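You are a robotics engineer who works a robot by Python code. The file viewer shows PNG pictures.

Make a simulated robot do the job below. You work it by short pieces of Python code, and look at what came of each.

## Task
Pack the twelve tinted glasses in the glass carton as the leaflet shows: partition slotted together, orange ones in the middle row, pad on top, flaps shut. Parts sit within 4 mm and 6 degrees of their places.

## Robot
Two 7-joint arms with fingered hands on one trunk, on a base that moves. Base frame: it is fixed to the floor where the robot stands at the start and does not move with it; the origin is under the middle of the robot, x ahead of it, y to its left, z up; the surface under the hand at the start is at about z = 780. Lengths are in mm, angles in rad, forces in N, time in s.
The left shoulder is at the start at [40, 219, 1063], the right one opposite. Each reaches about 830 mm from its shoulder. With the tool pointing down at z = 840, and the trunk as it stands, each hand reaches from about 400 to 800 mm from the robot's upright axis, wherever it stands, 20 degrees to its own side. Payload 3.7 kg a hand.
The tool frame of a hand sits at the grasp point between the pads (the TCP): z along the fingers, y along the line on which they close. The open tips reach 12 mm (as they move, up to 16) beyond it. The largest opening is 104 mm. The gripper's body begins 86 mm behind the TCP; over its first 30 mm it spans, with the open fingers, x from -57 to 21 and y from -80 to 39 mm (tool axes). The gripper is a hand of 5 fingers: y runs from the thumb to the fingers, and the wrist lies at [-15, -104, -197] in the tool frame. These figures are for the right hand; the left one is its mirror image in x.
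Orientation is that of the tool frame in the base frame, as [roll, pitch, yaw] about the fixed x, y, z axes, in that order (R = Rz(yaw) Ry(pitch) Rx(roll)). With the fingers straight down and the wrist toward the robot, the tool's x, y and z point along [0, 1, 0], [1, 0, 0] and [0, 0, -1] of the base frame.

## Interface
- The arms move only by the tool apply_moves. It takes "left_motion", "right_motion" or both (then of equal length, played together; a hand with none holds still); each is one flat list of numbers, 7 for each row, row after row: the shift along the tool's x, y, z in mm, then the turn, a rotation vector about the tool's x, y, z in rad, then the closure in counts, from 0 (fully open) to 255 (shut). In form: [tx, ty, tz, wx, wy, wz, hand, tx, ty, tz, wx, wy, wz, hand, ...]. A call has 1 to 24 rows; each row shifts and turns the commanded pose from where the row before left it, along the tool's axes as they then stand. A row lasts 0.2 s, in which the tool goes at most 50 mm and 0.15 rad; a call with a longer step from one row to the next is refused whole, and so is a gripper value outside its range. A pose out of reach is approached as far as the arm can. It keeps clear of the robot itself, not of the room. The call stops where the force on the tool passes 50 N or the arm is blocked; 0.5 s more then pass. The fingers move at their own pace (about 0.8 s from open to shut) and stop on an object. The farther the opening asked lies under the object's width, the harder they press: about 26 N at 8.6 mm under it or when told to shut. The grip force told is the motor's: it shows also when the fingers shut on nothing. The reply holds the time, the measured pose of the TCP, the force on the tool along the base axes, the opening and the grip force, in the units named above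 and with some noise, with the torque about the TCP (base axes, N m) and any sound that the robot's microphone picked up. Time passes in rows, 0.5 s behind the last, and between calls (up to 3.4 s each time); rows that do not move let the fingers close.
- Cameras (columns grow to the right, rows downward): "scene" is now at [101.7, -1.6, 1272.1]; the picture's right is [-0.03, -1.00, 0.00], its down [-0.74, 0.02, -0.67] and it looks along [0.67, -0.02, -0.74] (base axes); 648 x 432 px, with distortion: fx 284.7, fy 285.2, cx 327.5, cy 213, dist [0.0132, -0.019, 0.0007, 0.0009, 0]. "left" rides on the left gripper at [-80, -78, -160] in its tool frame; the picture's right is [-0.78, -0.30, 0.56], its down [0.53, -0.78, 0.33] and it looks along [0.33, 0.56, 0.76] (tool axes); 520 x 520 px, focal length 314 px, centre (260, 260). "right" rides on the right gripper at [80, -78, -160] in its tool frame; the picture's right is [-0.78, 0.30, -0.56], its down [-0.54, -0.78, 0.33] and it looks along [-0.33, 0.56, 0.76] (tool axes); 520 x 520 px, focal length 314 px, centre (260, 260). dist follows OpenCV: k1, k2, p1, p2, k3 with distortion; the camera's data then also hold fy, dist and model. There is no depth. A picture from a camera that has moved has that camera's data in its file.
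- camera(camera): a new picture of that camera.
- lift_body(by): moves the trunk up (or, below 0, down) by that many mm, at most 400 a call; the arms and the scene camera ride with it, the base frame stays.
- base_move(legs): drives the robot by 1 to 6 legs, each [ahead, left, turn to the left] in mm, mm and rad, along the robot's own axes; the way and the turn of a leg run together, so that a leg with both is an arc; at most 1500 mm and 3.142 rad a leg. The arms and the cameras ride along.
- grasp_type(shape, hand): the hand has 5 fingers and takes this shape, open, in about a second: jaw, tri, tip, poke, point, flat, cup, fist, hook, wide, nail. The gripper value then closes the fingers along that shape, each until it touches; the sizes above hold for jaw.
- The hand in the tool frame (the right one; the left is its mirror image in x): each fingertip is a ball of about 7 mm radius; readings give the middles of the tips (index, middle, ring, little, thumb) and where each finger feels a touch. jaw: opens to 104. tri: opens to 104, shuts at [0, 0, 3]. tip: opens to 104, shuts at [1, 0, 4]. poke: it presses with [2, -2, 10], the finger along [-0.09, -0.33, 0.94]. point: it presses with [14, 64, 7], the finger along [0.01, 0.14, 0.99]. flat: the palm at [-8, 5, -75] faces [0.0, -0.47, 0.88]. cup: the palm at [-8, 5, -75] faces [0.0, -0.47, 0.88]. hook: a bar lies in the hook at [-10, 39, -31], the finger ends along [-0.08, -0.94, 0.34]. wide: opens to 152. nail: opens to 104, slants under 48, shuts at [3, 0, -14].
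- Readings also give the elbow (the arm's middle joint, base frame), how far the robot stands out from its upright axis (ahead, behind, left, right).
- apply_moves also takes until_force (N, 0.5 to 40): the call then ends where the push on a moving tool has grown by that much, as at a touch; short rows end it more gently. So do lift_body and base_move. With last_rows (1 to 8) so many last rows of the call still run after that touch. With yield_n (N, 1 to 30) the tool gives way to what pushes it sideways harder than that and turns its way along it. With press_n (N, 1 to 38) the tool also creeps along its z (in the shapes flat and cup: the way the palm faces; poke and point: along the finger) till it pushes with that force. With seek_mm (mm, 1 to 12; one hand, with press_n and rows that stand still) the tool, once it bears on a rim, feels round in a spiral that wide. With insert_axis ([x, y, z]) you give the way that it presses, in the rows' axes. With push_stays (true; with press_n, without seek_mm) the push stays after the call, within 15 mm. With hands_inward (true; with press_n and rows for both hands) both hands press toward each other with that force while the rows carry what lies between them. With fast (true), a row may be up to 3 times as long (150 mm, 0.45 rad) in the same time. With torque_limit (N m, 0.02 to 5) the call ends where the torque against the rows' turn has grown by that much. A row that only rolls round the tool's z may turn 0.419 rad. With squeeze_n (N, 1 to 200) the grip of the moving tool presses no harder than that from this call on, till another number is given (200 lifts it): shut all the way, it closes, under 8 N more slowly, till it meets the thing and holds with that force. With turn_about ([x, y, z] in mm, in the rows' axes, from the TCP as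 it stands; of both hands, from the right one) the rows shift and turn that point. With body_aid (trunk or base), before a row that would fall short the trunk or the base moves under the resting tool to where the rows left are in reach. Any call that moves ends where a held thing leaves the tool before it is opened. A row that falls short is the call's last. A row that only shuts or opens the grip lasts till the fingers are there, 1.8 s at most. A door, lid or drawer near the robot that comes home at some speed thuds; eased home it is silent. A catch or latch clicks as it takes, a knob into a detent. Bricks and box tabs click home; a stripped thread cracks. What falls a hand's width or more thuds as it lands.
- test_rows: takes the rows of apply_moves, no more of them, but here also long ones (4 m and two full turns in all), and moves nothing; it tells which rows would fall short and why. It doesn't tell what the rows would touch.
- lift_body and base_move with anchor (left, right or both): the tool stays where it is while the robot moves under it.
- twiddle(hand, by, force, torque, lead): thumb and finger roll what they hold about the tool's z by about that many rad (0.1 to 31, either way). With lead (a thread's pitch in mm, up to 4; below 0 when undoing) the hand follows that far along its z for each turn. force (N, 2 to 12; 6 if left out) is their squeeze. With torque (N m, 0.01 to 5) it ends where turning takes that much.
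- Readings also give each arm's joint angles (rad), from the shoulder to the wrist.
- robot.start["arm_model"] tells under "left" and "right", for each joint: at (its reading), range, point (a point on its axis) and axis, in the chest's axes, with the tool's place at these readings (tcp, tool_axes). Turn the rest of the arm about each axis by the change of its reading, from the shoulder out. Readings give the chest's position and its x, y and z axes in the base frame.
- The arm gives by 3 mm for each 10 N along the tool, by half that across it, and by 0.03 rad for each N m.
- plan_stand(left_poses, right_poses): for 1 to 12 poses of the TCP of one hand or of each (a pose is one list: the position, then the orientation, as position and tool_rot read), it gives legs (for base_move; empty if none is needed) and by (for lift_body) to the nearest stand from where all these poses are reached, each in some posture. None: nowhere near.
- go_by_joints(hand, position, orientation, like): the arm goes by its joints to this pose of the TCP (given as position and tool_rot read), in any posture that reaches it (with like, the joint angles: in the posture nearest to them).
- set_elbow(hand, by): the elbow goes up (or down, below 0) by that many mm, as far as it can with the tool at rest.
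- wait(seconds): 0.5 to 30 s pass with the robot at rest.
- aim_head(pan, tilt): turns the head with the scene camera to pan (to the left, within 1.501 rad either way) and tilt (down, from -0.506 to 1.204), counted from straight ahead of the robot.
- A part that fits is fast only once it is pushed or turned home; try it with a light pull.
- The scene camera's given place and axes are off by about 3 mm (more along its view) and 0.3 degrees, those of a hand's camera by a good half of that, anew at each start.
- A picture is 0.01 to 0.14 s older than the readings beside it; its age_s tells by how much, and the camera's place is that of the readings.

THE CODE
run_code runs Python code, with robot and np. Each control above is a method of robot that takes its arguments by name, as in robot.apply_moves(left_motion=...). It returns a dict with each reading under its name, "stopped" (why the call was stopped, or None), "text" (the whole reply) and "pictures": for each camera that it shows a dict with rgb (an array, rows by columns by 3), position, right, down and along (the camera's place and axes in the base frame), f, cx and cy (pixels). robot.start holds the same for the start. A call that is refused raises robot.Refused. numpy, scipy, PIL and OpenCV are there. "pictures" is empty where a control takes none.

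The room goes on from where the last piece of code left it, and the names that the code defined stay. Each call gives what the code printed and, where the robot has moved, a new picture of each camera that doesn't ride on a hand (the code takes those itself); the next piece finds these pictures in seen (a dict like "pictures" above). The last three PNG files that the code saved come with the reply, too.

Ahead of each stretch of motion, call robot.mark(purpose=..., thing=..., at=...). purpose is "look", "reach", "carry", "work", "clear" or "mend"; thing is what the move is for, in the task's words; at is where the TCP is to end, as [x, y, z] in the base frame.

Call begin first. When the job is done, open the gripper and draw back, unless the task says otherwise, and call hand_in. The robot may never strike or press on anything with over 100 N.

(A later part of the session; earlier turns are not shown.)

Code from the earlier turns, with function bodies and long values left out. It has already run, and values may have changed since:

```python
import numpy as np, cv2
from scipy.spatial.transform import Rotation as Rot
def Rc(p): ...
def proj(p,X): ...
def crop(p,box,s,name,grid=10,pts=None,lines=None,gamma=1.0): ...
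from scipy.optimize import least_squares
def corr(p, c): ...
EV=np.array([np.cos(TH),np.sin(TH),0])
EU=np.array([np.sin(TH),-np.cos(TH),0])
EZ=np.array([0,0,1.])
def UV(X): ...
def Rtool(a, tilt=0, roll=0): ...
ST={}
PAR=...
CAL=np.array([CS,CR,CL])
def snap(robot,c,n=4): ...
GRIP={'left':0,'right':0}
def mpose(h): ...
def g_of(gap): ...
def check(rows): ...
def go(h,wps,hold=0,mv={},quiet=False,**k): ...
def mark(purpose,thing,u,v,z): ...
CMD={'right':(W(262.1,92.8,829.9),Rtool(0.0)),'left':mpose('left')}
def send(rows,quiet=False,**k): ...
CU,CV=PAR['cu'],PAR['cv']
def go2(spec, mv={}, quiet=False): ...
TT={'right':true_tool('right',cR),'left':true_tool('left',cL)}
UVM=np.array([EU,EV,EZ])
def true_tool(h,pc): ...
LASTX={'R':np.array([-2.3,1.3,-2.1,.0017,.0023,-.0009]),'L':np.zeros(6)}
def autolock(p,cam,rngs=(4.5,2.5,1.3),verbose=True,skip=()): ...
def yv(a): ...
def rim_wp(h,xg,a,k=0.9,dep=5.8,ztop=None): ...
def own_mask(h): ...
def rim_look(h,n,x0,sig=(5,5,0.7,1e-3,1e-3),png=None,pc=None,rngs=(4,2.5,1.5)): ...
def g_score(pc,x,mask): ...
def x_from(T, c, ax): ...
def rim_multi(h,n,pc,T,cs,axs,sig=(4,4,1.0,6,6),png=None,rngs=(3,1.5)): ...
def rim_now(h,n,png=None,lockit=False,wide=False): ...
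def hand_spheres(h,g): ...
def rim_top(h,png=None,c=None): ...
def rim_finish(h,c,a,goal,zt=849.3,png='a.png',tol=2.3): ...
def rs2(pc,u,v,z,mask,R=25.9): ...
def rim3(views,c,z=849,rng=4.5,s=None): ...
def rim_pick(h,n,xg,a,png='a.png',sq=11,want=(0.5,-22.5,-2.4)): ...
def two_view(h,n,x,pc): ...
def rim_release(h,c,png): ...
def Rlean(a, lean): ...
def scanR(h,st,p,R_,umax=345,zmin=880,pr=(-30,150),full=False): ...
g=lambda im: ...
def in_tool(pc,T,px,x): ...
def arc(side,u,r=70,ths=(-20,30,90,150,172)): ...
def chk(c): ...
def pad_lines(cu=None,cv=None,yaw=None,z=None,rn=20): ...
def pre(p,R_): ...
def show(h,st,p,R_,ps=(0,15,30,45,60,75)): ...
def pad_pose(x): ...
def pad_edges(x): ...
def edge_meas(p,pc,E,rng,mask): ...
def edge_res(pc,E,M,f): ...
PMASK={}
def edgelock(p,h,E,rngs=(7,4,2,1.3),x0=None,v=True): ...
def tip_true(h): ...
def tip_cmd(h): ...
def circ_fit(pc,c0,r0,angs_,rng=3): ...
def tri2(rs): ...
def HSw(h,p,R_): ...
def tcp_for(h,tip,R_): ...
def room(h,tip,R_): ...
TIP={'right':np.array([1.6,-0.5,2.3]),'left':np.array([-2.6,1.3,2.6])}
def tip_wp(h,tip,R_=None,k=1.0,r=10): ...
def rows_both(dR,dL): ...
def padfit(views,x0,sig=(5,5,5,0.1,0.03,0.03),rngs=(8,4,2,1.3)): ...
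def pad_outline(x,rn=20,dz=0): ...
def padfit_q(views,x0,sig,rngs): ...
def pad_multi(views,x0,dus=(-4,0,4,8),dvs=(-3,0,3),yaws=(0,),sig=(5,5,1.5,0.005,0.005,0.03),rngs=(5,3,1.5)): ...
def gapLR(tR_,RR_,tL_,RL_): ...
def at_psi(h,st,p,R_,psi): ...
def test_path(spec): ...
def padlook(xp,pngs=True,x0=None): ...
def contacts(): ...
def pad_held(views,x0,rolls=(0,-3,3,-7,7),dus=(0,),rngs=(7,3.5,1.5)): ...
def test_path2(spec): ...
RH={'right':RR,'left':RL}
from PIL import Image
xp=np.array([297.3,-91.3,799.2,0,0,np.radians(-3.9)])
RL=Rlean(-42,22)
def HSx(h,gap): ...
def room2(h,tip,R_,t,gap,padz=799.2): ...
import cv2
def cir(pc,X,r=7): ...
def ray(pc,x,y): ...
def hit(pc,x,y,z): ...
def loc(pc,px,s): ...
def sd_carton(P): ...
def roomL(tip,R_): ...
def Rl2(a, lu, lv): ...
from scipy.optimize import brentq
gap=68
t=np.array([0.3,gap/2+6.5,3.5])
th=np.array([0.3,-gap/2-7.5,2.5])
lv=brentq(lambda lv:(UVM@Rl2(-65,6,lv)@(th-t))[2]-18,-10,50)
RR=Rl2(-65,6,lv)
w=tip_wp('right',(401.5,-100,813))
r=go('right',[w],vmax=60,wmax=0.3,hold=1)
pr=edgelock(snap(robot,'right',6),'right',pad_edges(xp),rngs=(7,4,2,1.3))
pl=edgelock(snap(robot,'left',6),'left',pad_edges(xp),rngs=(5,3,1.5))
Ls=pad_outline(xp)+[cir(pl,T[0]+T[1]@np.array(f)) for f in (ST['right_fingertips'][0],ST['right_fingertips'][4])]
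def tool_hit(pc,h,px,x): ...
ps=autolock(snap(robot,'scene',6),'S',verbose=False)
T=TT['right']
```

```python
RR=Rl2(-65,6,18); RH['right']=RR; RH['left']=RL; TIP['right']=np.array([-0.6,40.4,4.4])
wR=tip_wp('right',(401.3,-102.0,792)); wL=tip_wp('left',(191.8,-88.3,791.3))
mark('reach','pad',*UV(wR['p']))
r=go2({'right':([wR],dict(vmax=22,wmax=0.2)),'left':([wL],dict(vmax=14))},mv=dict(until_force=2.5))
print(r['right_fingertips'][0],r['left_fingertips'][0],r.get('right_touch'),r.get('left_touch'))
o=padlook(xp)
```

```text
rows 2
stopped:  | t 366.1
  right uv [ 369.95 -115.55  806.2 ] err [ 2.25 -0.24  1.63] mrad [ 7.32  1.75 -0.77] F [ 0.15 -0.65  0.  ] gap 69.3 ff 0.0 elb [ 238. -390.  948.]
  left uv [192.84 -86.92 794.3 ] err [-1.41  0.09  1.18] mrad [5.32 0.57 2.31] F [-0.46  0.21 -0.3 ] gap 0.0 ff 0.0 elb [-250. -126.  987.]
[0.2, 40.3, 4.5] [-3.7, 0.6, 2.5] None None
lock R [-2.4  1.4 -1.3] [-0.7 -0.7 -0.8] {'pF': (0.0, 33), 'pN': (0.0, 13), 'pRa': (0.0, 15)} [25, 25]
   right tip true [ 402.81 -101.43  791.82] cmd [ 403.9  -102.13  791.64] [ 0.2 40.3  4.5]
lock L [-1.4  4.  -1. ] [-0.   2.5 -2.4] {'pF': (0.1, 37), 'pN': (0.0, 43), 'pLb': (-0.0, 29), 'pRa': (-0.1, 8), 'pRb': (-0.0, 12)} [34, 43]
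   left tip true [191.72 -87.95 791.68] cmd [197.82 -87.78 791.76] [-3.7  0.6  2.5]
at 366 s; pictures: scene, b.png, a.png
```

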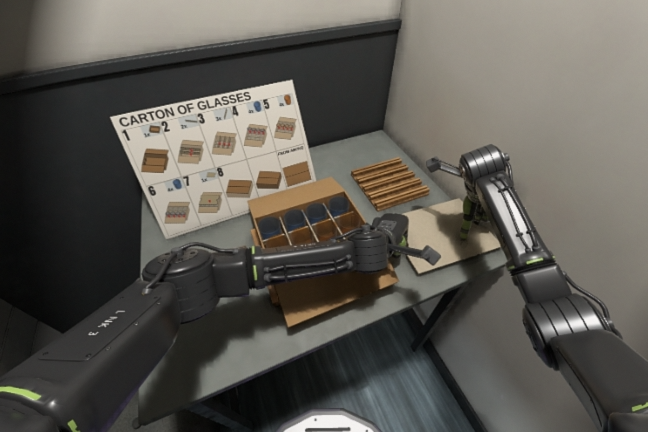

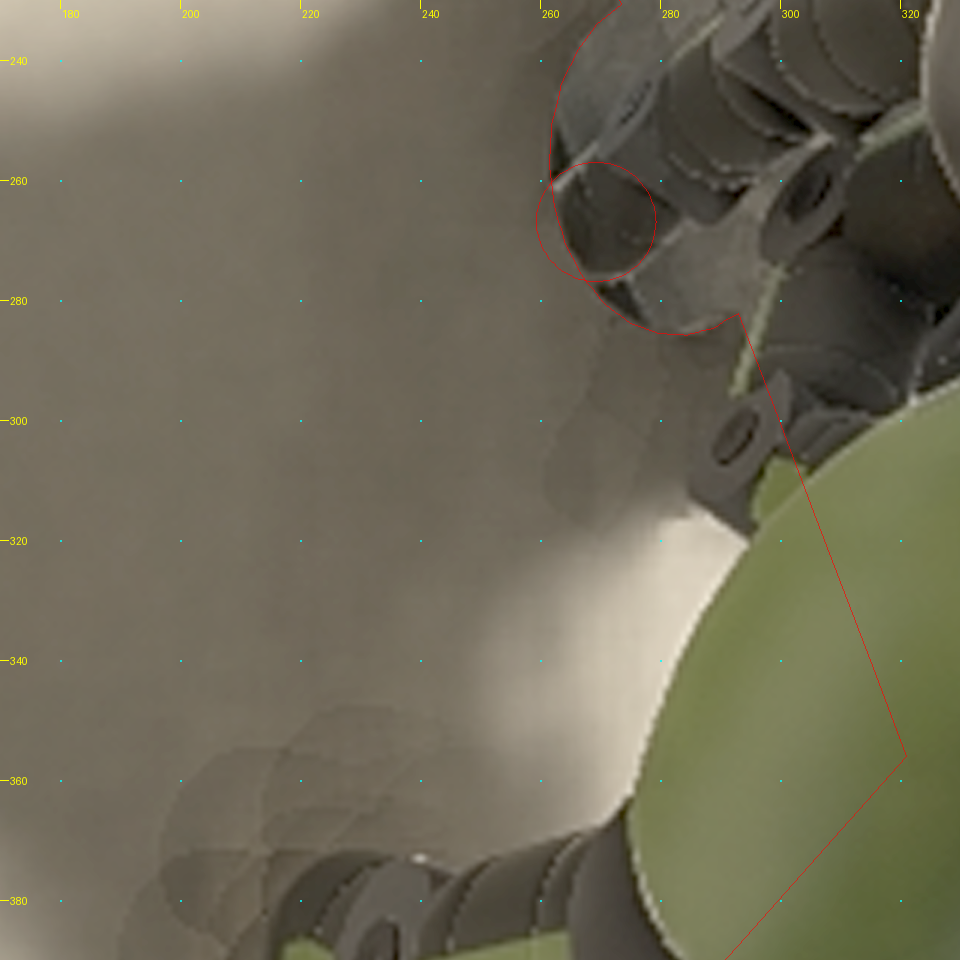

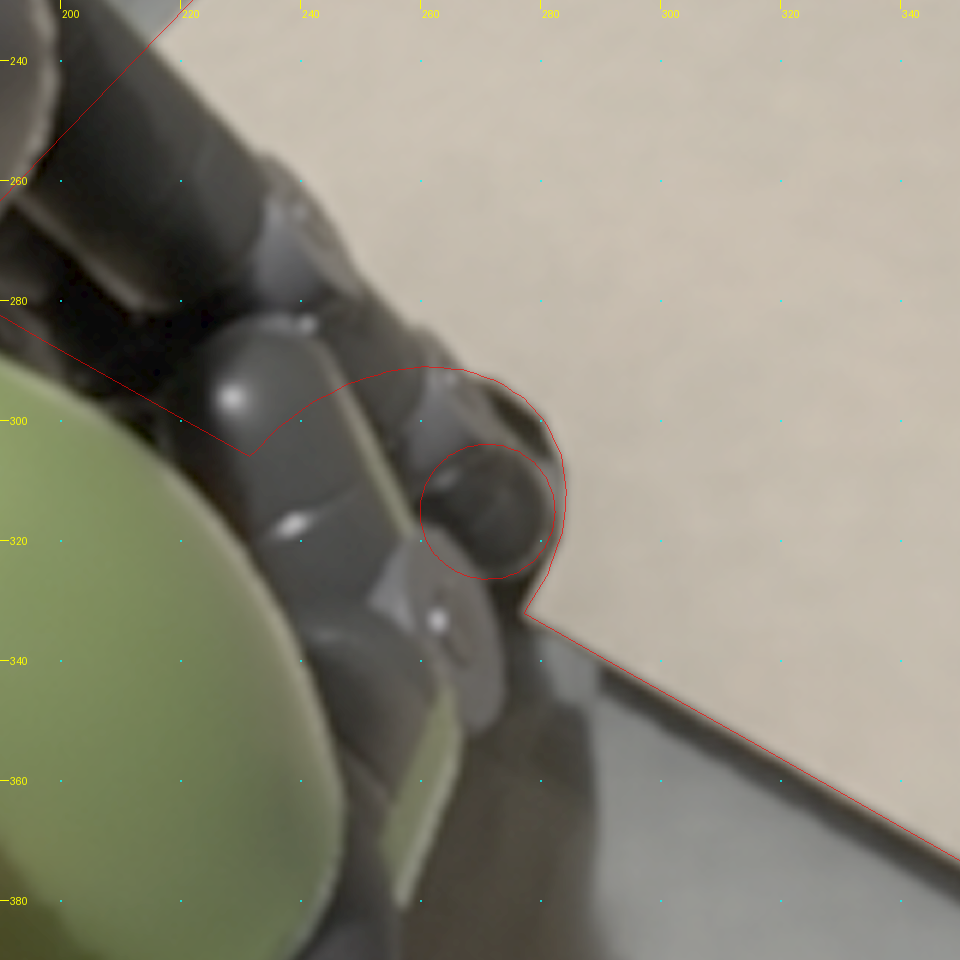

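```python
def rows_both(dR,dL,wR=None,wL=None):
    # world steps (u,v,z) of the fingertips; optional world turn vectors (u,v,z axes) about the fingertips
    out={}
    for h,D,Wv in (('right',dR,wR),('left',dL,wL)):
        R_=RH[h].copy(); v=[]
        for i,d in enumerate(D):
            w=np.zeros(3) if Wv is None else UVM.T@np.array(Wv[i],float)
            R2=Rot.from_rotvec(w).as_matrix()@R_
            dp=UVM.T@np.array(d,float)+R_@TIP[h]-R2@TIP[h]
            v+=[*(R_.T@dp),*(R_.T@w),GRIP[h]]; R_=R2
        out[h]=[float(a) for a in v]
    return out
print(GRIP)
mark('reach','pad',*UV(CMD['right'][0]-5*EU))
Z=(0,0,0)
r=send(rows_both([(-2.3,0.15,0)]*2,[(1.3,0,0)]*2))
r=send(rows_both([Z]*4,[Z]*4),press_n=3,hands_inward=True)
print(r['text'][-900:])
contacts()
```

```text
{'left': 0.0, 'right': 87.46376811594202}
stopped:  | t 366.9
  right uv [ 365.23 -114.63  805.5 ] err [2.14 0.38 0.93] mrad [1.61 4.4  0.05] F [ 0.46  0.2  -0.1 ] gap 69.3 ff 0.1 elb [ 234. -384.  949.]
  left uv [195.36 -86.7  793.6 ] err [-1.49  0.3   0.48] mrad [5.32 0.57 2.31] F [0.02 0.51 0.1 ] gap 0.0 ff 0.1 elb [-247. -127.  988.]
stopped:  | t 368.1
  right uv [ 360.   -113.27  806.7 ] err [0. 0. 0.] mrad [0. 0. 0.] F [ 1.78 -0.74  0.  ] gap 69.5 ff 0.1 elb [ 234. -382.  947.]
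  left uv [197.26 -88.19 794.7 ] err [0. 0. 0.] mrad [0. 0. 0.] F [-1.53  0.06  0.1 ] gap 0.0 ff 0.0 elb [-242. -128.  988.]
  >> left_mean force: [-0.48, 1.08, 0.18] | left_touch: [[-7.9, 2.7, -0.2], -, -, -, -] | right_mean force: [0.26, -1.01, 0.19] | right_touch: [[1.6, 38.2, 0.8], -, -, -, -]
4, 806.7]
right_tool_rot: [-2.909, 0.237, 0.684]
right_ft_force: [-0.3, -1.9, 0.0]
right_mean force: [0.26, -1.01, 0.19]
right_torque: [0.0, 0.0, -0.01]
right_finger_gap: 69.5
right_finger_force: 0.1
right_shape: tip
right_fingertips: [[0.1, 43.3, 3.9], [-9.2, -3.3, -46.7], [-24.6, -6.7, -55.8], [-36.5, -9.0, -62.1], [0.4, -42.0, 2.6]]
right_touch: [[1.6, 38.2, 0.8], -, -, -, -]
right_joint angles: [0.703, 0.405, -0.34, 1.311, 0.068, -1.794, 0.771]
right_elbow: [286.8, -313.4, 947.1]
left joints allow a turn about the tool's z of: [1.745, -0.873]
right joints allow a turn about the tool's z of: [1.047, -1.92]
trunk travel left (down, up): [-395.0, 77.0]
robot x, y, heading: [91.5, 55.2, -0.138]
stands out: [611.0, 346.0, 271.0, 416.0]
chest position: [93.1, 52.7, 1158.0]
chest axes: [[0.99, -0.1411, -0.0026], [0.1411, 0.99, 0.0016], [0.0024, -0.0019, 1.0]]
head pan, tilt: [-0.024, 0.834]
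right touch from ball (u,v,z) [-4.9   0.37  3.7 ] tip [ 0.1 43.3  3.9]
left touch from ball (u,v,z) [ 5.81 -0.55  4.4 ] tip [-2.3 -1.6  1.7]
at 368 s; pictures: scene
```

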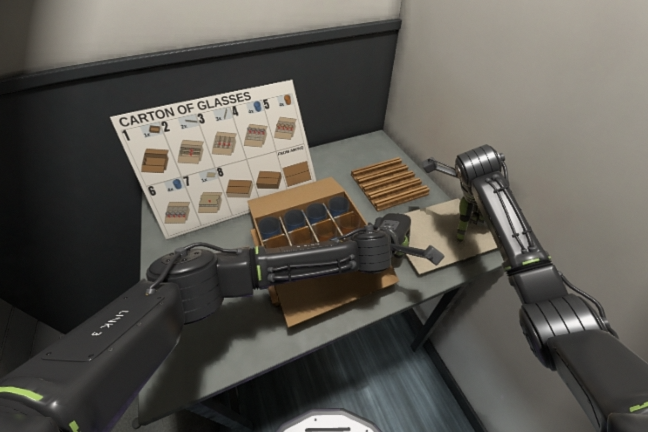

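```python
m=np.zeros((520,520),np.uint8)
cv2.fillPoly(m,[np.array([(520,295),(435,238),(370,195),(335,192),(295,212),(255,250),(255,280),(280,300),(280,325),(265,360),(212,365),(208,402),(250,425),(310,425),(370,390),(400,460),(450,520),(520,520)],np.int32)],1)
PMASK['right']=m
TT0={h:(TT[h][0].copy(),TT[h][1].copy()) for h in TT}
def views():
    return [(corr(snap(robot,h,2),CAL['SRL'.index(h[0].upper())]+LASTX[h[0].upper()]),h) for h in ('right','left')]
V=views(); x1=pad_held(V,xp,rolls=(0,),dus=(0,-2,2))
def tips_now(V):
    for pc,h in V:
        T=true_tool(h,pc); f=np.array(ST[h+'_fingertips']); TT[h]=T
        print(h,'index',UV(T[0]+T[1]@f[0]),'thumb',UV(T[0]+T[1]@f[4]))
tips_now(V)
def in_pad(V,x):
    c,R_=pad_pose(x)
    for pc,h in V:
        T=true_tool(h,pc); f=np.array(ST[h+'_fingertips'])
        print(' ',h,'in pad frame: index',(R_.T@(T[0]+T[1]@f[0]-c)).round(1),'thumb',(R_.T@(T[0]+T[1]@f[4]-c)).round(1))
in_pad(V,x1)
crop(V[0][0],(170,230,330,420),5,'a.png',lines=pad_outline(x1),gamma=0.6,grid=20)
crop(V[1][0],(190,230,350,390),5,'b.png',lines=pad_outline(x1),gamma=0.6,grid=20)
```

```text
pad [296.04 -90.72 799.06] deg [-0.22 -0.09 -2.66] [{'pF': (0.2, 25), 'pN': (-0.0, 18), 'pRa': (-0.6, 16)}, {'pF': (-0.3, 35), 'pN': (0.5, 26), 'pLb': (-0.1, 29), 'pRa': (0.3, 9), 'pRb': (0.1, 11)}] [42, 42, 42]
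right index [395.2  -97.04 790.82] thumb [ 318.4  -128.07  811.26]
left index [194.62 -91.32 791.47] thumb [179.68 -95.07 831.37]
  right in pad frame: index [99.3 -1.7 -8.4] thumb [ 24.1 -36.3  12. ]
  left in pad frame: index [-101.3   -5.3   -7.4] thumb [-116.    -9.9   32.5]
at 368 s; pictures: a.png, b.png
```

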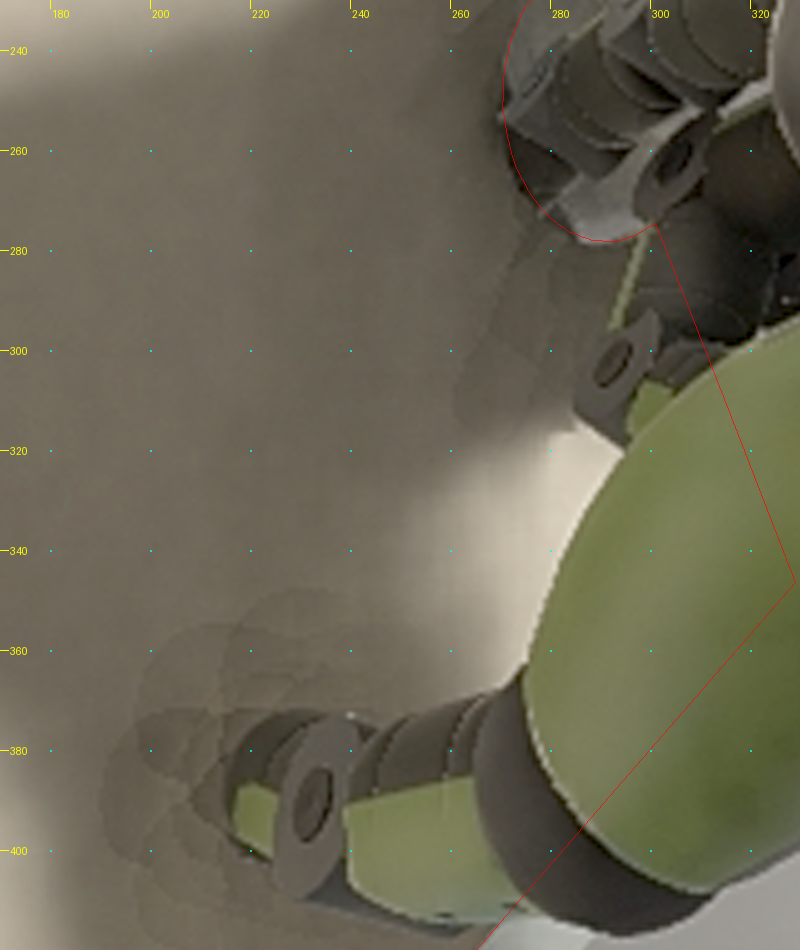

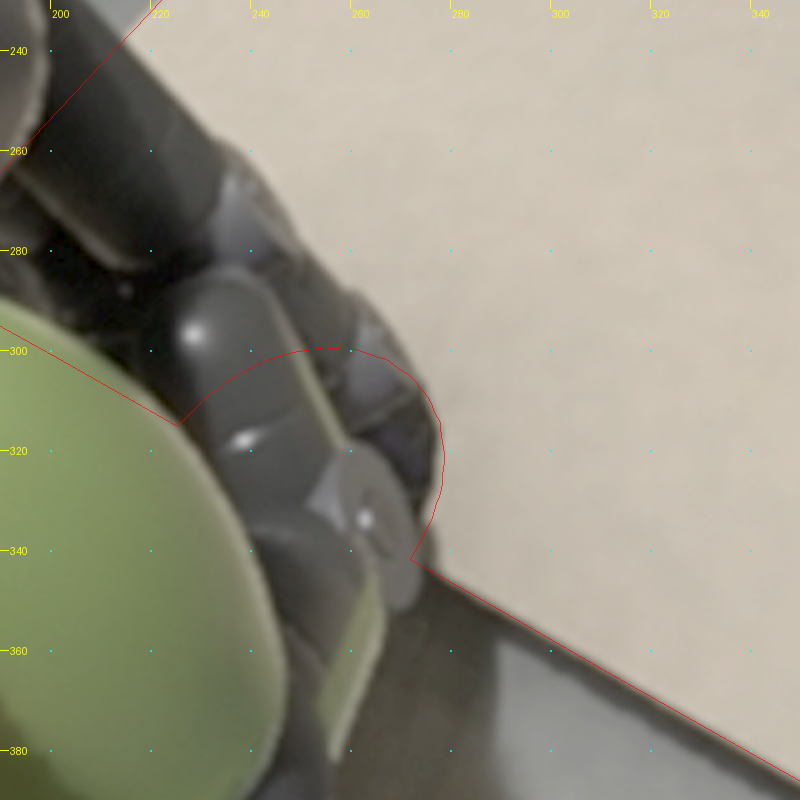

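```python
def apply_rot(h,ws):
    for w in ws: RH[h]=Rot.from_rotvec(UVM.T@np.array(w,float)).as_matrix()@RH[h]
TIP['right']=np.array([0.1,43.3,3.9]); TIP['left']=np.array([-2.3,-1.6,1.7])
mark('carry','pad',*UV(CMD['right'][0]+24*EZ))
D=[(0,0,z) for z in (1.5,3.5,6,7,6)]
wl=[(0,0,0),(0,0,0),(0,-0.012,0),(0,-0.025,0),(0,-0.025,0)]
r=send(rows_both(D,D,None,wl),press_n=3,hands_inward=True)
if not r['stopped']: apply_rot('left',wl)
contacts()
V=views(); x2=pad_held(V,x1+np.array([0,0,24,0,0,0]),rolls=(0,-3,3,-6,6,-10,10))
in_pad(V,x2); tips_now(V)
crop(V[0][0],(0,100,400,500),2,'a.png',lines=pad_outline(x2),gamma=0.6,grid=40)
crop(V[1][0],(150,100,520,470),2,'b.png',lines=pad_outline(x2),gamma=0.6,grid=40)
```

```text
stopped:  | t 369.6
  right uv [ 359.91 -113.25  830.1 ] err [0. 0. 0.] mrad [0. 0. 0.] F [ 3.64 -0.26 -0.1 ] gap 69.4 ff 0.1 elb [ 237. -381.  952.]
  left uv [197.21 -87.14 817.7 ] err [0. 0. 0.] mrad [0. 0. 0.] F [-3.86  0.21 -0.3 ] gap 0.0 ff 0.1 elb [-254. -125.  986.]
  >> left_touch: [[-7.4, 5.0, -0.6], -, -, -, -] | right_touch: [[1.9, 38.6, 0.2], -, -, -, -]
right touch from ball (u,v,z) [-2.46  1.85  4.43] tip [ 0.3 41.1  4.7]
left touch from ball (u,v,z) [6.18 0.93 6.17] tip [-1.9 -1.2  2.3]
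pad [296.73 -91.9  824.5 ] deg [-0.77  0.06 -3.85] [{'pN': (0.1, 5), 'pRa': (0.4, 15)}, {'pF': (0.0, 37), 'pN': (-0.0, 35), 'pLb': (0.1, 27), 'pRa': (-0.3, 8), 'pRb': (-0.0, 11)}] [48, 48, 46, 46, 48, 23, 18]
  right in pad frame: index [99.  -0.5 -9.1] thumb [ 26.5 -35.6  11.1]
  left in pad frame: index [-101.5   -5.8  -10. ] thumb [-117.9  -11.9   28.9]
right index [395.5  -99.17 815.36] thumb [ 320.76 -129.07  836.07]
left index [195.06 -91.   814.61] thumb [178.34 -95.42 853.63]
at 370 s; pictures: scene, a.png, b.png
```

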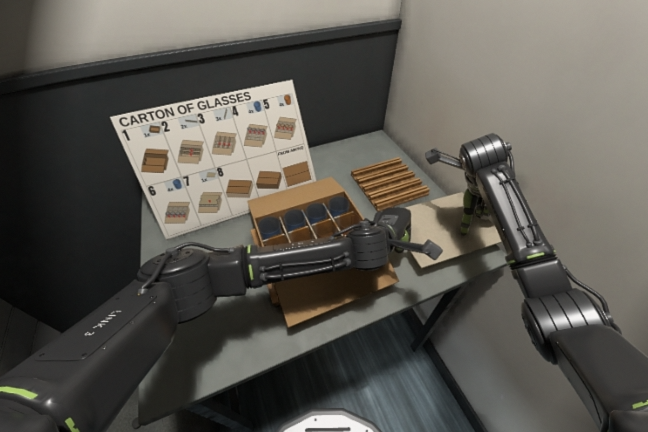

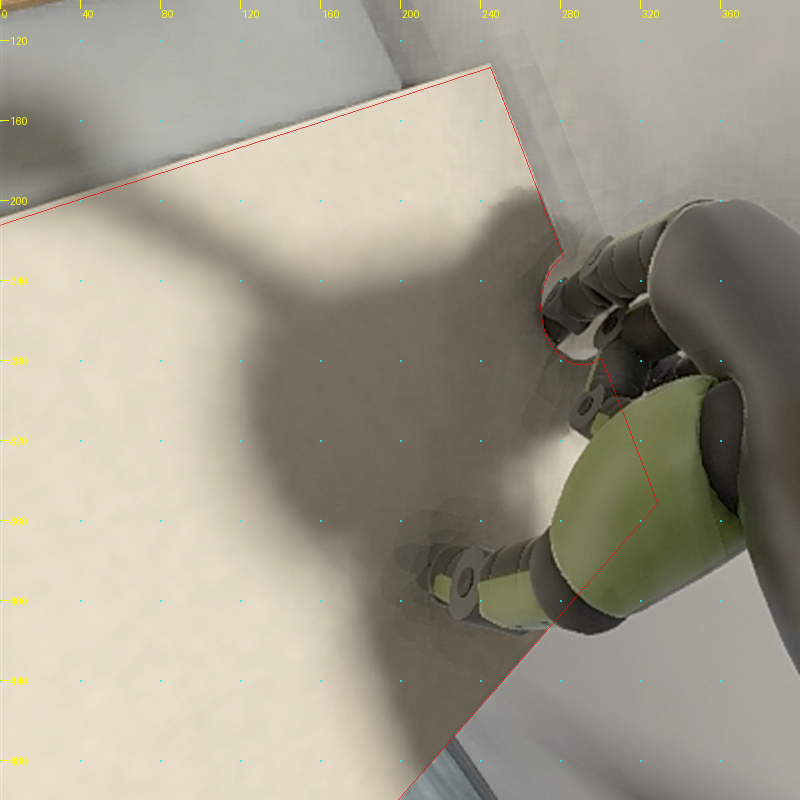

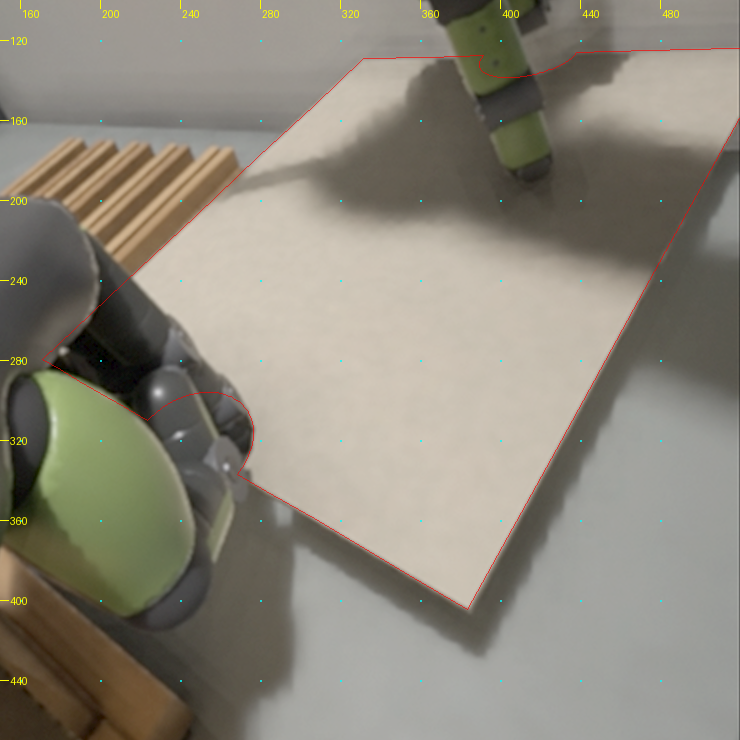

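```python
from scipy.interpolate import CubicSpline, PchipInterpolator
tot=np.array([CU-298.5,CV+91.3,876-824.5])
K=np.array([(0,0,0),(-8,2,26),(-32,9,50),(-70,20,60),(-150,43,62),(-250,72,60),tuple(tot)],float)
s=np.r_[0,np.cumsum(np.linalg.norm(np.diff(K,axis=0),axis=1))]; f=PchipInterpolator(s,K)
n=17; tt=np.linspace(0,1,n+1); ss=s[-1]*(tt-np.sin(2*np.pi*tt)/(2*np.pi)*0.85); P=f(ss); dP=np.diff(P,axis=0)
yw=np.diff(ss)/s[-1]*5.8
dR=dP+np.c_[0*yw,yw,0*yw]; dL=dP-np.c_[0*yw,yw,0*yw]
rows=rows_both(dR,dL); check(rows); print(np.linalg.norm(dP,axis=1).round())
mark('carry','pad',*(UV(CMD['right'][0])+dR.sum(0)))
r=send(rows,press_n=3,hands_inward=True)
contacts()
V=views(); x3=pad_held(V,np.array([CU-1.8,CV-0.6,876.5,0,0,0]),rolls=(0,-3,3,-6,6),dus=(0,-3,3))
in_pad(V,x3); tips_now(V)
crop(V[0][0],(0,0,520,520),2,'a.png',lines=pad_outline(x3),gamma=0.6,grid=40)
crop(V[1][0],(0,0,520,520),2,'b.png',lines=pad_outline(x3),gamma=0.6,grid=40)
```

```text
[ 4.  6. 10. 15. 23. 27. 33. 36. 38. 36. 33. 28. 22. 16. 10.  6.  3.]
stopped:  | t 373.5
  right uv [ 56.42 -20.74 882.  ] err [0. 0. 0.] mrad [0. 0. 0.] F [-0.07 -0.7   0.8 ] gap 69.9 ff 0.0 elb [ 159. -253. 1058.]
  left uv [-105.53   -5.21  869.4 ] err [0. 0. 0.] mrad [0. 0. 0.] F [-1.05  0.35  0.3 ] gap 0.0 ff 0.1 elb [-548. -137. 1056.]
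  >> right_touch: [[1.9, 45.8, 12.8], -, -, -, -]
right touch from ball (u,v,z) [ 1.1   1.17 -9.38] tip [-0.9 42.3  4.4]
left no touch [-3.   1.   3.2]
pad [ -8.22  -6.44 876.69] deg [3.4  1.88 0.25] [{'pF': (-0.0, 20), 'pRa': (-0.0, 9)}, {'pF': (0.1, 10), 'pN': (-0.0, 6), 'pLb': (-0.1, 4), 'pRa': (-0.1, 4)}] [24, 21, 19, 16, 19, 15, 15, 21, 17, 15, 18, 16, 21, 19, 18]
  right in pad frame: index [98.8 -0.4 -5.5] thumb [ 21.6 -28.6  13.4]
  left in pad frame: index [-97.   -2.6 -14.8] thumb [-117.6   -5.5   23.6]
right index [ 90.36  -6.02 867.92] thumb [ 13.93 -35.69 887.65]
left index [-105.66   -8.66  864.99] thumb [-124.96  -13.97  903.77]
at 374 s; pictures: scene, a.png, b.png
```

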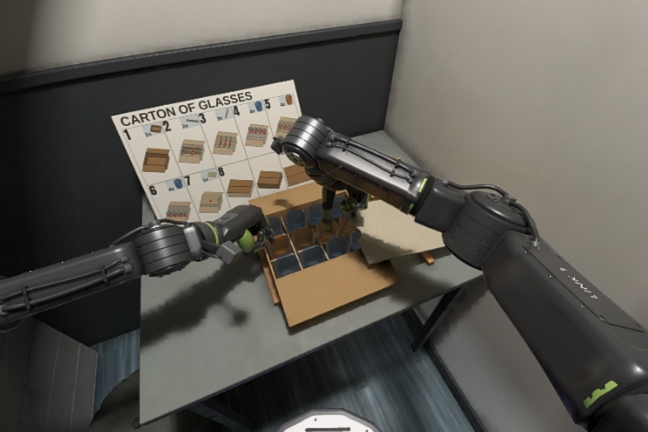

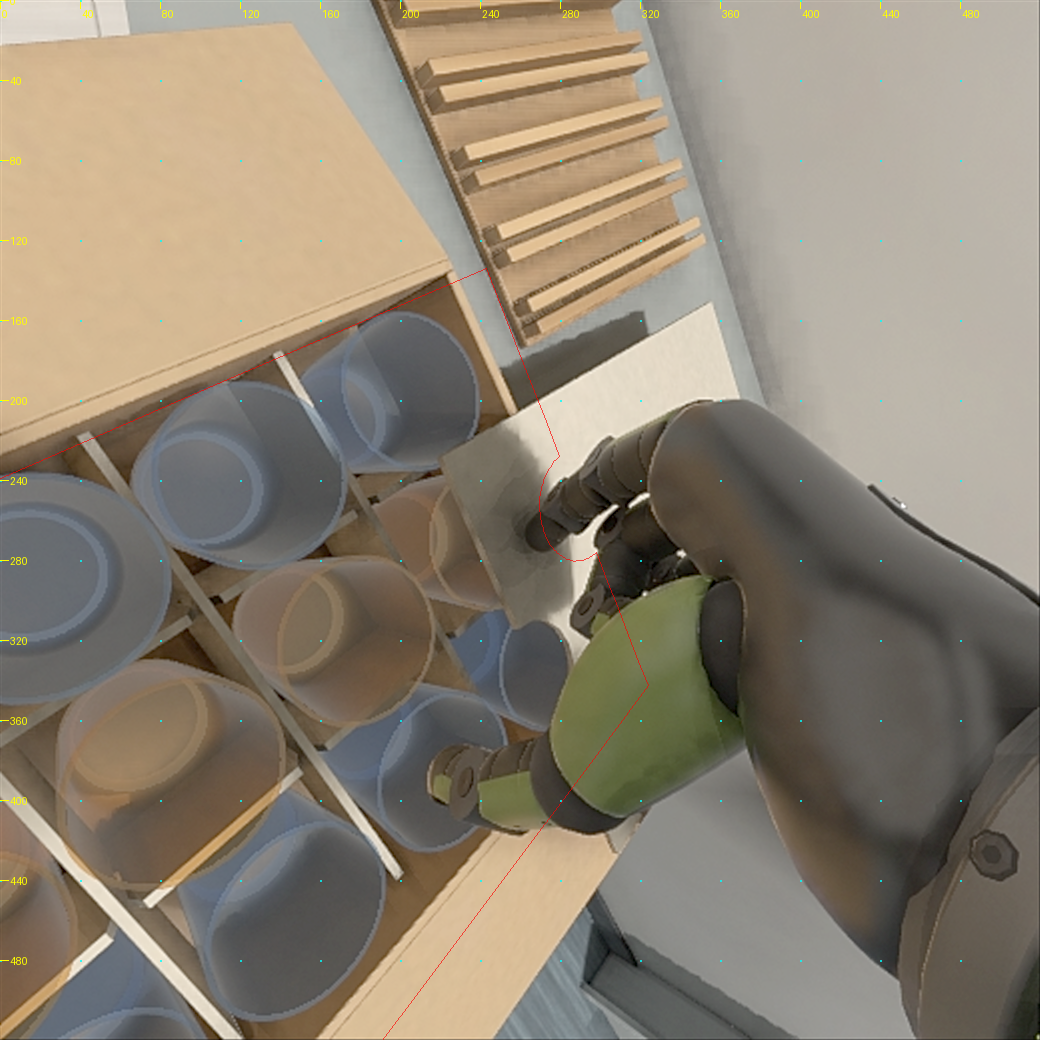

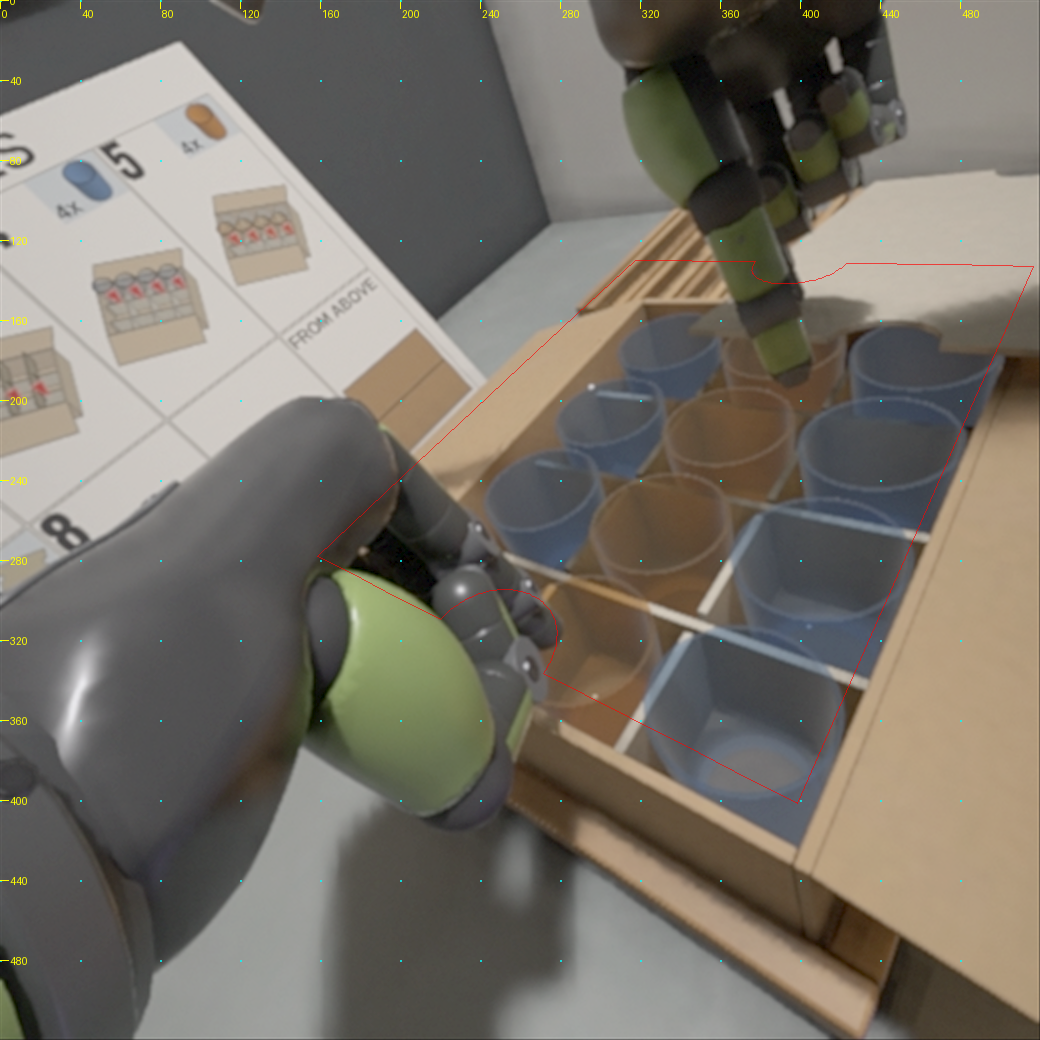

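```python
print(r['text'][:1500])
ps=autolock(snap(robot,'scene',6),'S',verbose=False)
pr=snap(robot,'right',6); pl=snap(robot,'left',6)
Image.fromarray(np.clip((ps['rgb']/255.)**0.8*255,0,255).astype(np.uint8)[150:340,230:520]).resize((1450,950),Image.LANCZOS).save('c.png')
crop(pr,(200,130,400,450),4,'a.png',lines=[],gamma=0.8,grid=20)
crop(pl,(320,60,520,220),6,'b.png',lines=[],gamma=0.7,grid=20)
```

```text
clock: 373.5
left_position: [574.4, 104.5, 869.4]
left_tool_rot: [2.83, 0.328, 1.024]
left_ft_force: [0.1, 1.1, 0.3]
left_torque: [0.01, -0.04, 0.0]
left_finger_gap: 0.0
left_finger_force: 0.1
left_shape: poke
left_fingertips: [[-3.0, 1.0, 3.2], [9.1, -3.8, -46.7], [25.5, -6.7, -54.2], [37.3, -8.1, -62.3], [-6.2, -3.4, -40.1]]
left_joint angles: [0.948, 1.025, -1.347, 2.089, 0.487, -0.607, 1.196]
left_elbow: [342.8, 504.2, 1056.4]
right_position: [597.1, -56.6, 882.0]
right_tool_rot: [-2.917, 0.236, 0.682]
right_ft_force: [-0.7, -0.1, 0.8]
right_torque: [-0.02, 0.0, 0.05]
right_finger_gap: 69.9
right_finger_force: 0.0
right_shape: tip
right_fingertips: [[-0.9, 42.3, 4.4], [-9.2, -3.3, -46.7], [-24.6, -6.7, -55.8], [-36.5, -9.0, -62.1], [0.4, -42.0, 2.6]]
right_touch: [[1.9, 45.8, 12.8], -, -, -, -]
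right_joint angles: [1.229, 0.061, -1.234, 1.222, 0.742, -2.03, 1.642]
right_elbow: [395.1, -210.2, 1058.3]
left joints allow a turn about the tool's z of: [0.349, -2.269]
right joints allow a turn about the tool's z of: [0.873, -2.618]
trunk travel left (down, up): [-395.0, 77.0]
robot x, y, heading: [91.5, 55.2, -0.138]
stands out: [585.0, 346.0, 550.0, 291.0]
chest position: [92.1, 57.1, 1157.8]
chest axes: [[0.99, -0.1411, -0.0023], [0.1411, 0.99, -0.0015], [0.0025, 0.0012, 1.0]]
head pan, tilt: [-0.024, 0.834]
lock S [-0.1  0.8 -0.8] [-1.1 -0.4 -0.1] 17
at 374 s; pictures: c.png, a.png, b.png
```

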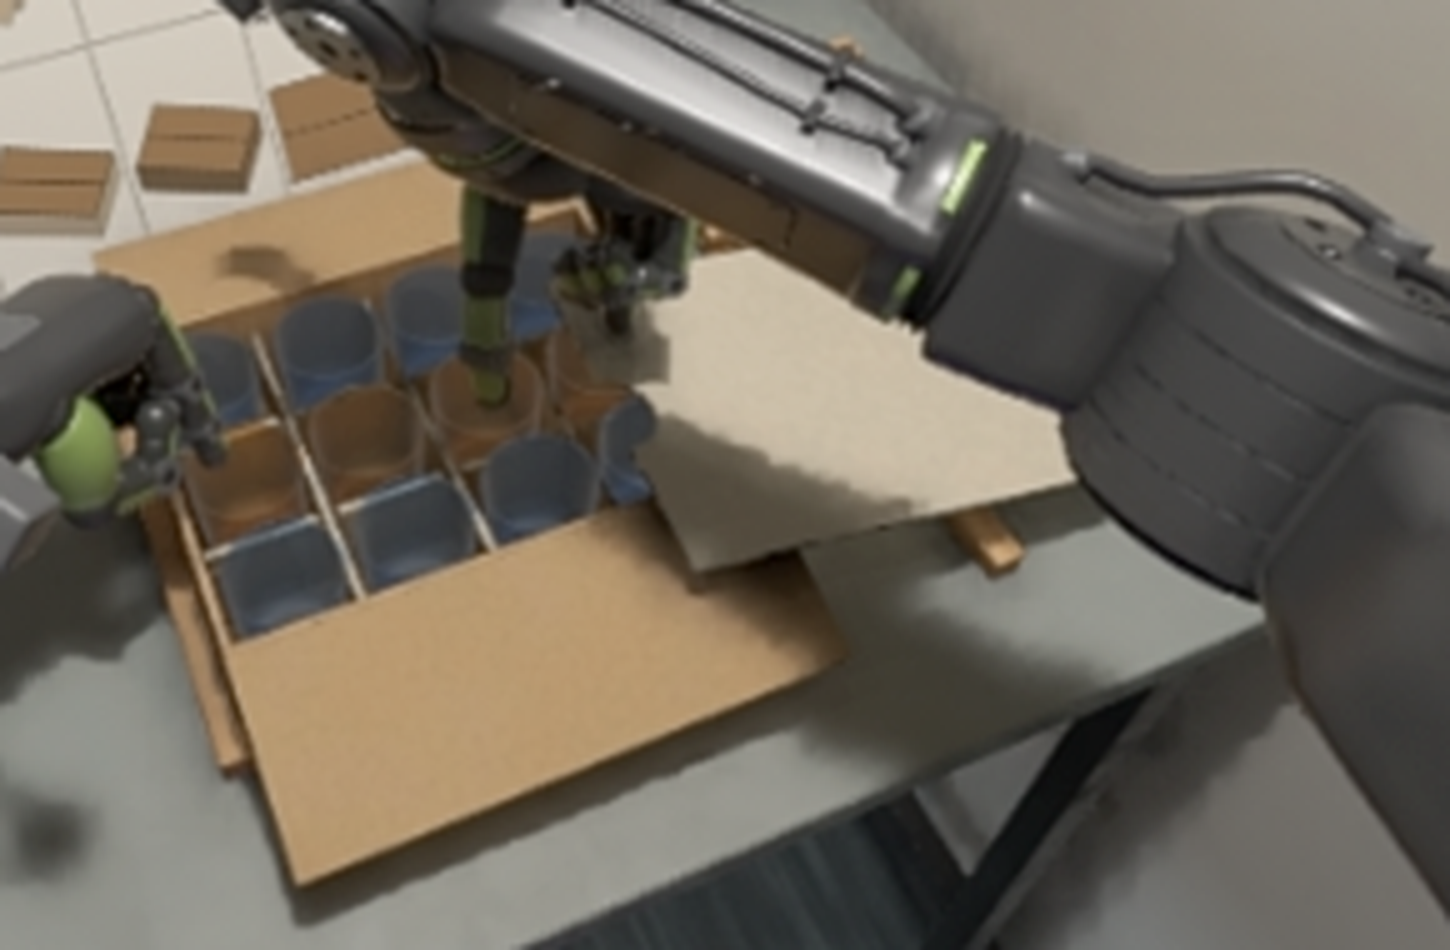

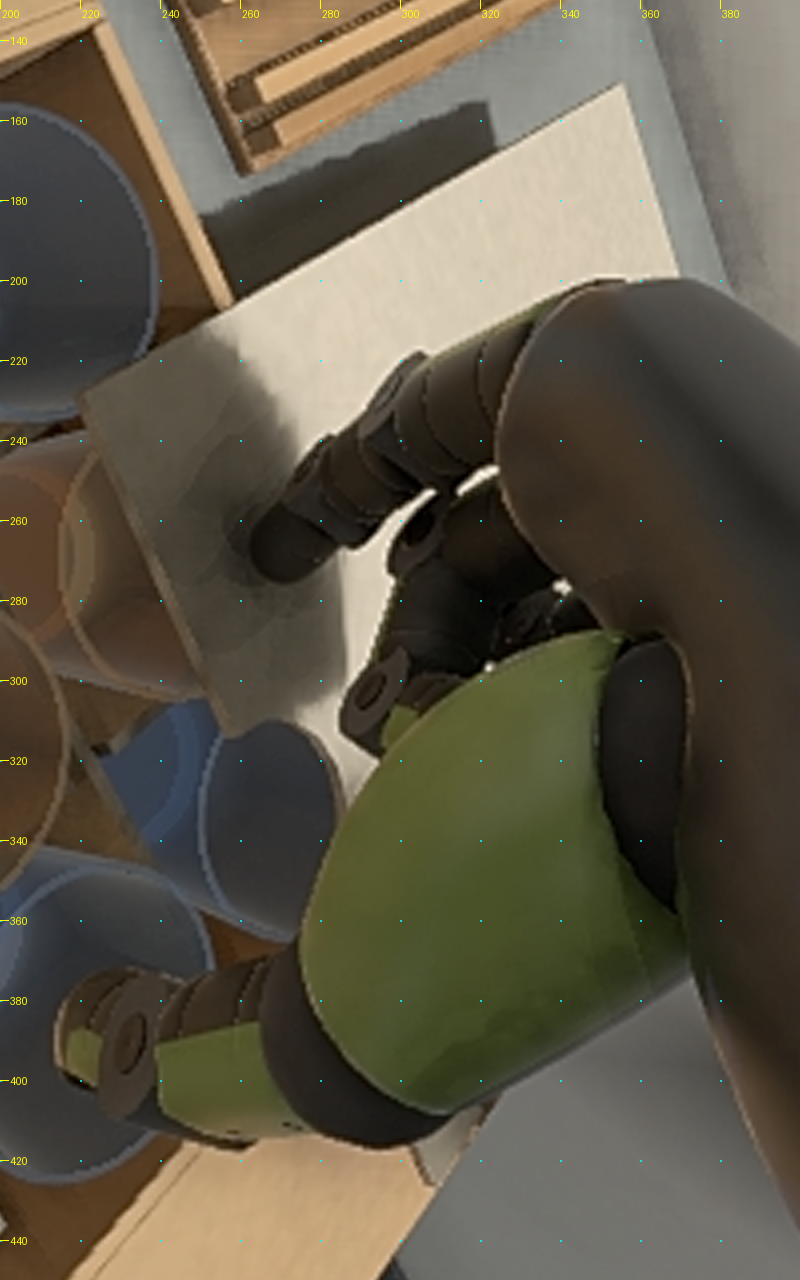

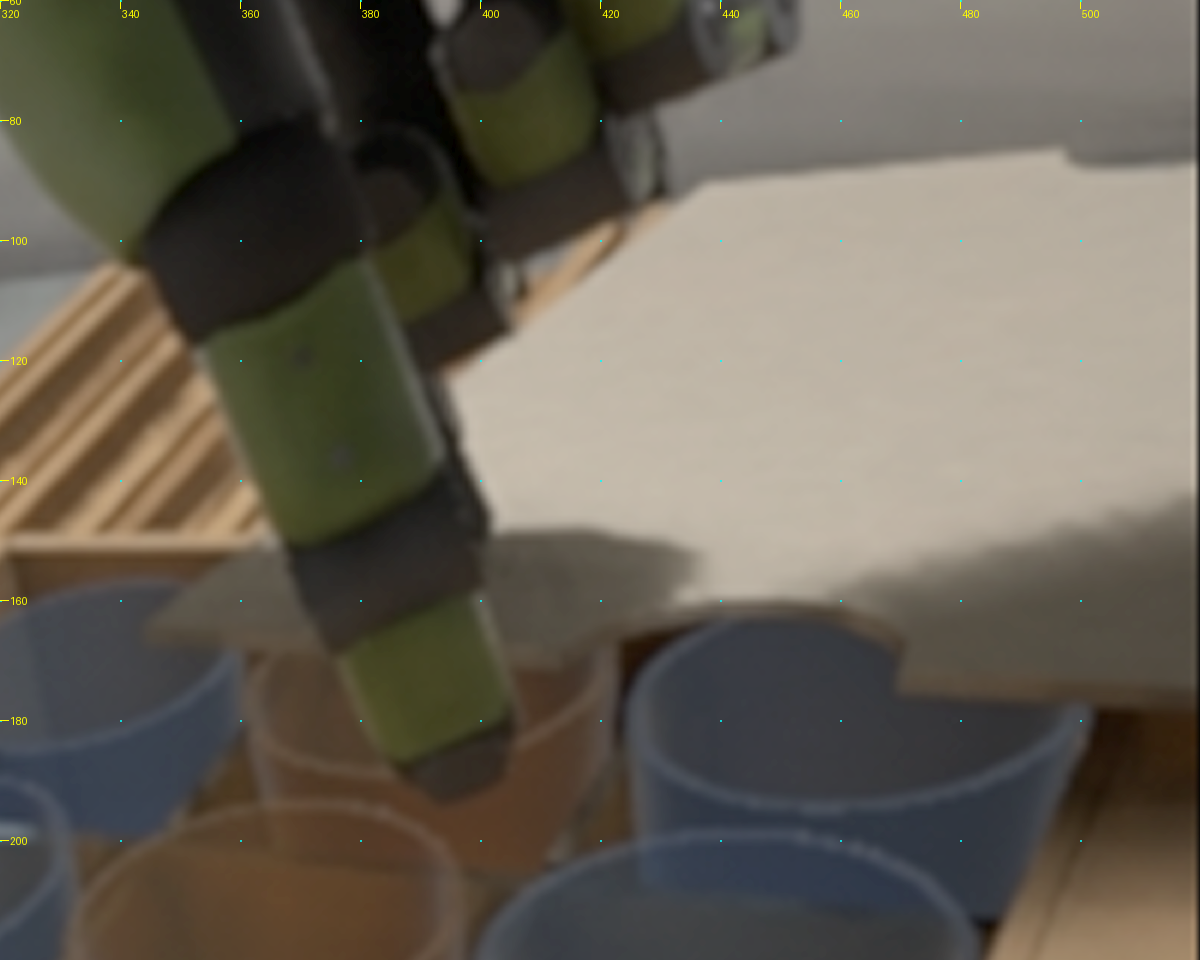

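```python
prc=autolock(pr,'R',verbose=False); plc=autolock(pl,'L',verbose=False)
TT['right']=true_tool('right',prc); TT['left']=true_tool('left',plc)
for h in ('right','left'):
    f=np.array(ST[h+'_fingertips']); T=TT[h]; print(h,'TCP',UV(T[0]),'meas',UV(mpose(h)[0]),'index',UV(T[0]+T[1]@f[0]),'thumb',UV(T[0]+T[1]@f[4]))
A,B=PAR['pa'],PAR['pb']
obs=[(prc,(-A,B),(219.7,229)),(prc,(A,B),(355.7,151)),(prc,(-A,20),(256,313.5)),(prc,(-A,-B),(309,426)),(plc,(-A,B),(344,164)),(plc,(A,B),(437,90.3)),(plc,(A,20),(497.5,84.5)),(plc,(-A,-20),(470,172)),(ps,(-A,-B),(230+702/5,150+572/5))]
def res(x):
    c,R_=pad_pose(x); return np.concatenate([np.ravel(proj(pc,c+R_@np.array([*q,0])))-np.array(px) for pc,q,px in obs])
s_=least_squares(res,[190,-58,857,0,0,0],loss='soft_l1'); xq=s_.x; print(xq[:3],np.degrees(xq[3:]),res(xq).round(1))
xq=pad_held([(prc,'right'),(plc,'left')],xq,rolls=(0,),rngs=(2.5,1.5))
c,R_=pad_pose(xq)
for n,q in (('FL',(-A,B)),('FR',(A,B)),('NL',(-A,-B)),('NR',(A,-B)),('apexL',(-95,0)),('apexR',(95,0))): print(n,UV(c+R_@np.array([*q,0])).round(1))
crop(prc,(180,100,420,460),3,'a.png',lines=pad_outline(xq),gamma=0.8,grid=20)
crop(ps,(230,150,520,340),4,'b.png',lines=pad_outline(xq),gamma=0.8,grid=20)
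```

```text
lock R [0.7 2.7 0.5] [ 5.2 -4.9 -1.9] 15 scores [86, 53, 49, 61, 62, 59]
lock L [ 0.5  0.6 -1.7] [ 1.4 -0.6 -1.7] 17 scores [84, 50, 71, 78, 56, 67]
right TCP [ 54.77 -21.37 881.12] meas [ 56.42 -20.74 882.  ] index [ 92.78  -7.51 867.97] thumb [ 16.51 -37.64 887.67]
left TCP [-106.7    -7.93  869.06] meas [-105.53   -5.21  869.4 ] index [-102.7    -9.17  867.44] thumb [-121.98  -14.63  906.2 ]
[181.59 -59.13 848.3 ] [-0.32  7.49 -3.16] [ 0.3 -0.7 -0.3 -0.7  2.4  0.5 -0.3  0.2  0.   1.3  0.3  0.2 -0.1 -0.2  0.2  0.3 -1.2 -0.5]
pad [178.68 -58.95 849.98] deg [-0.49  7.68 -3.29] [{'pF': (0.0, 35), 'pLa': (0.2, 17), 'pRa': (0.4, 10)}, {'pF': (-0.2, 14), 'pLa': (-1.0, 4), 'pLb': (-0.0, 6), 'pRa': (-0.2, 13)}] [35]
FL [ 69.7  33.  864.3]
FR [297.3  19.7 833.6]
NL [  60.  -137.6  866.4]
NR [ 287.6 -150.9  835.7]
apexL [ 84.7 -53.5 862.6]
apexR [272.7 -64.4 837.3]
at 374 s; pictures: a.png, b.png
```

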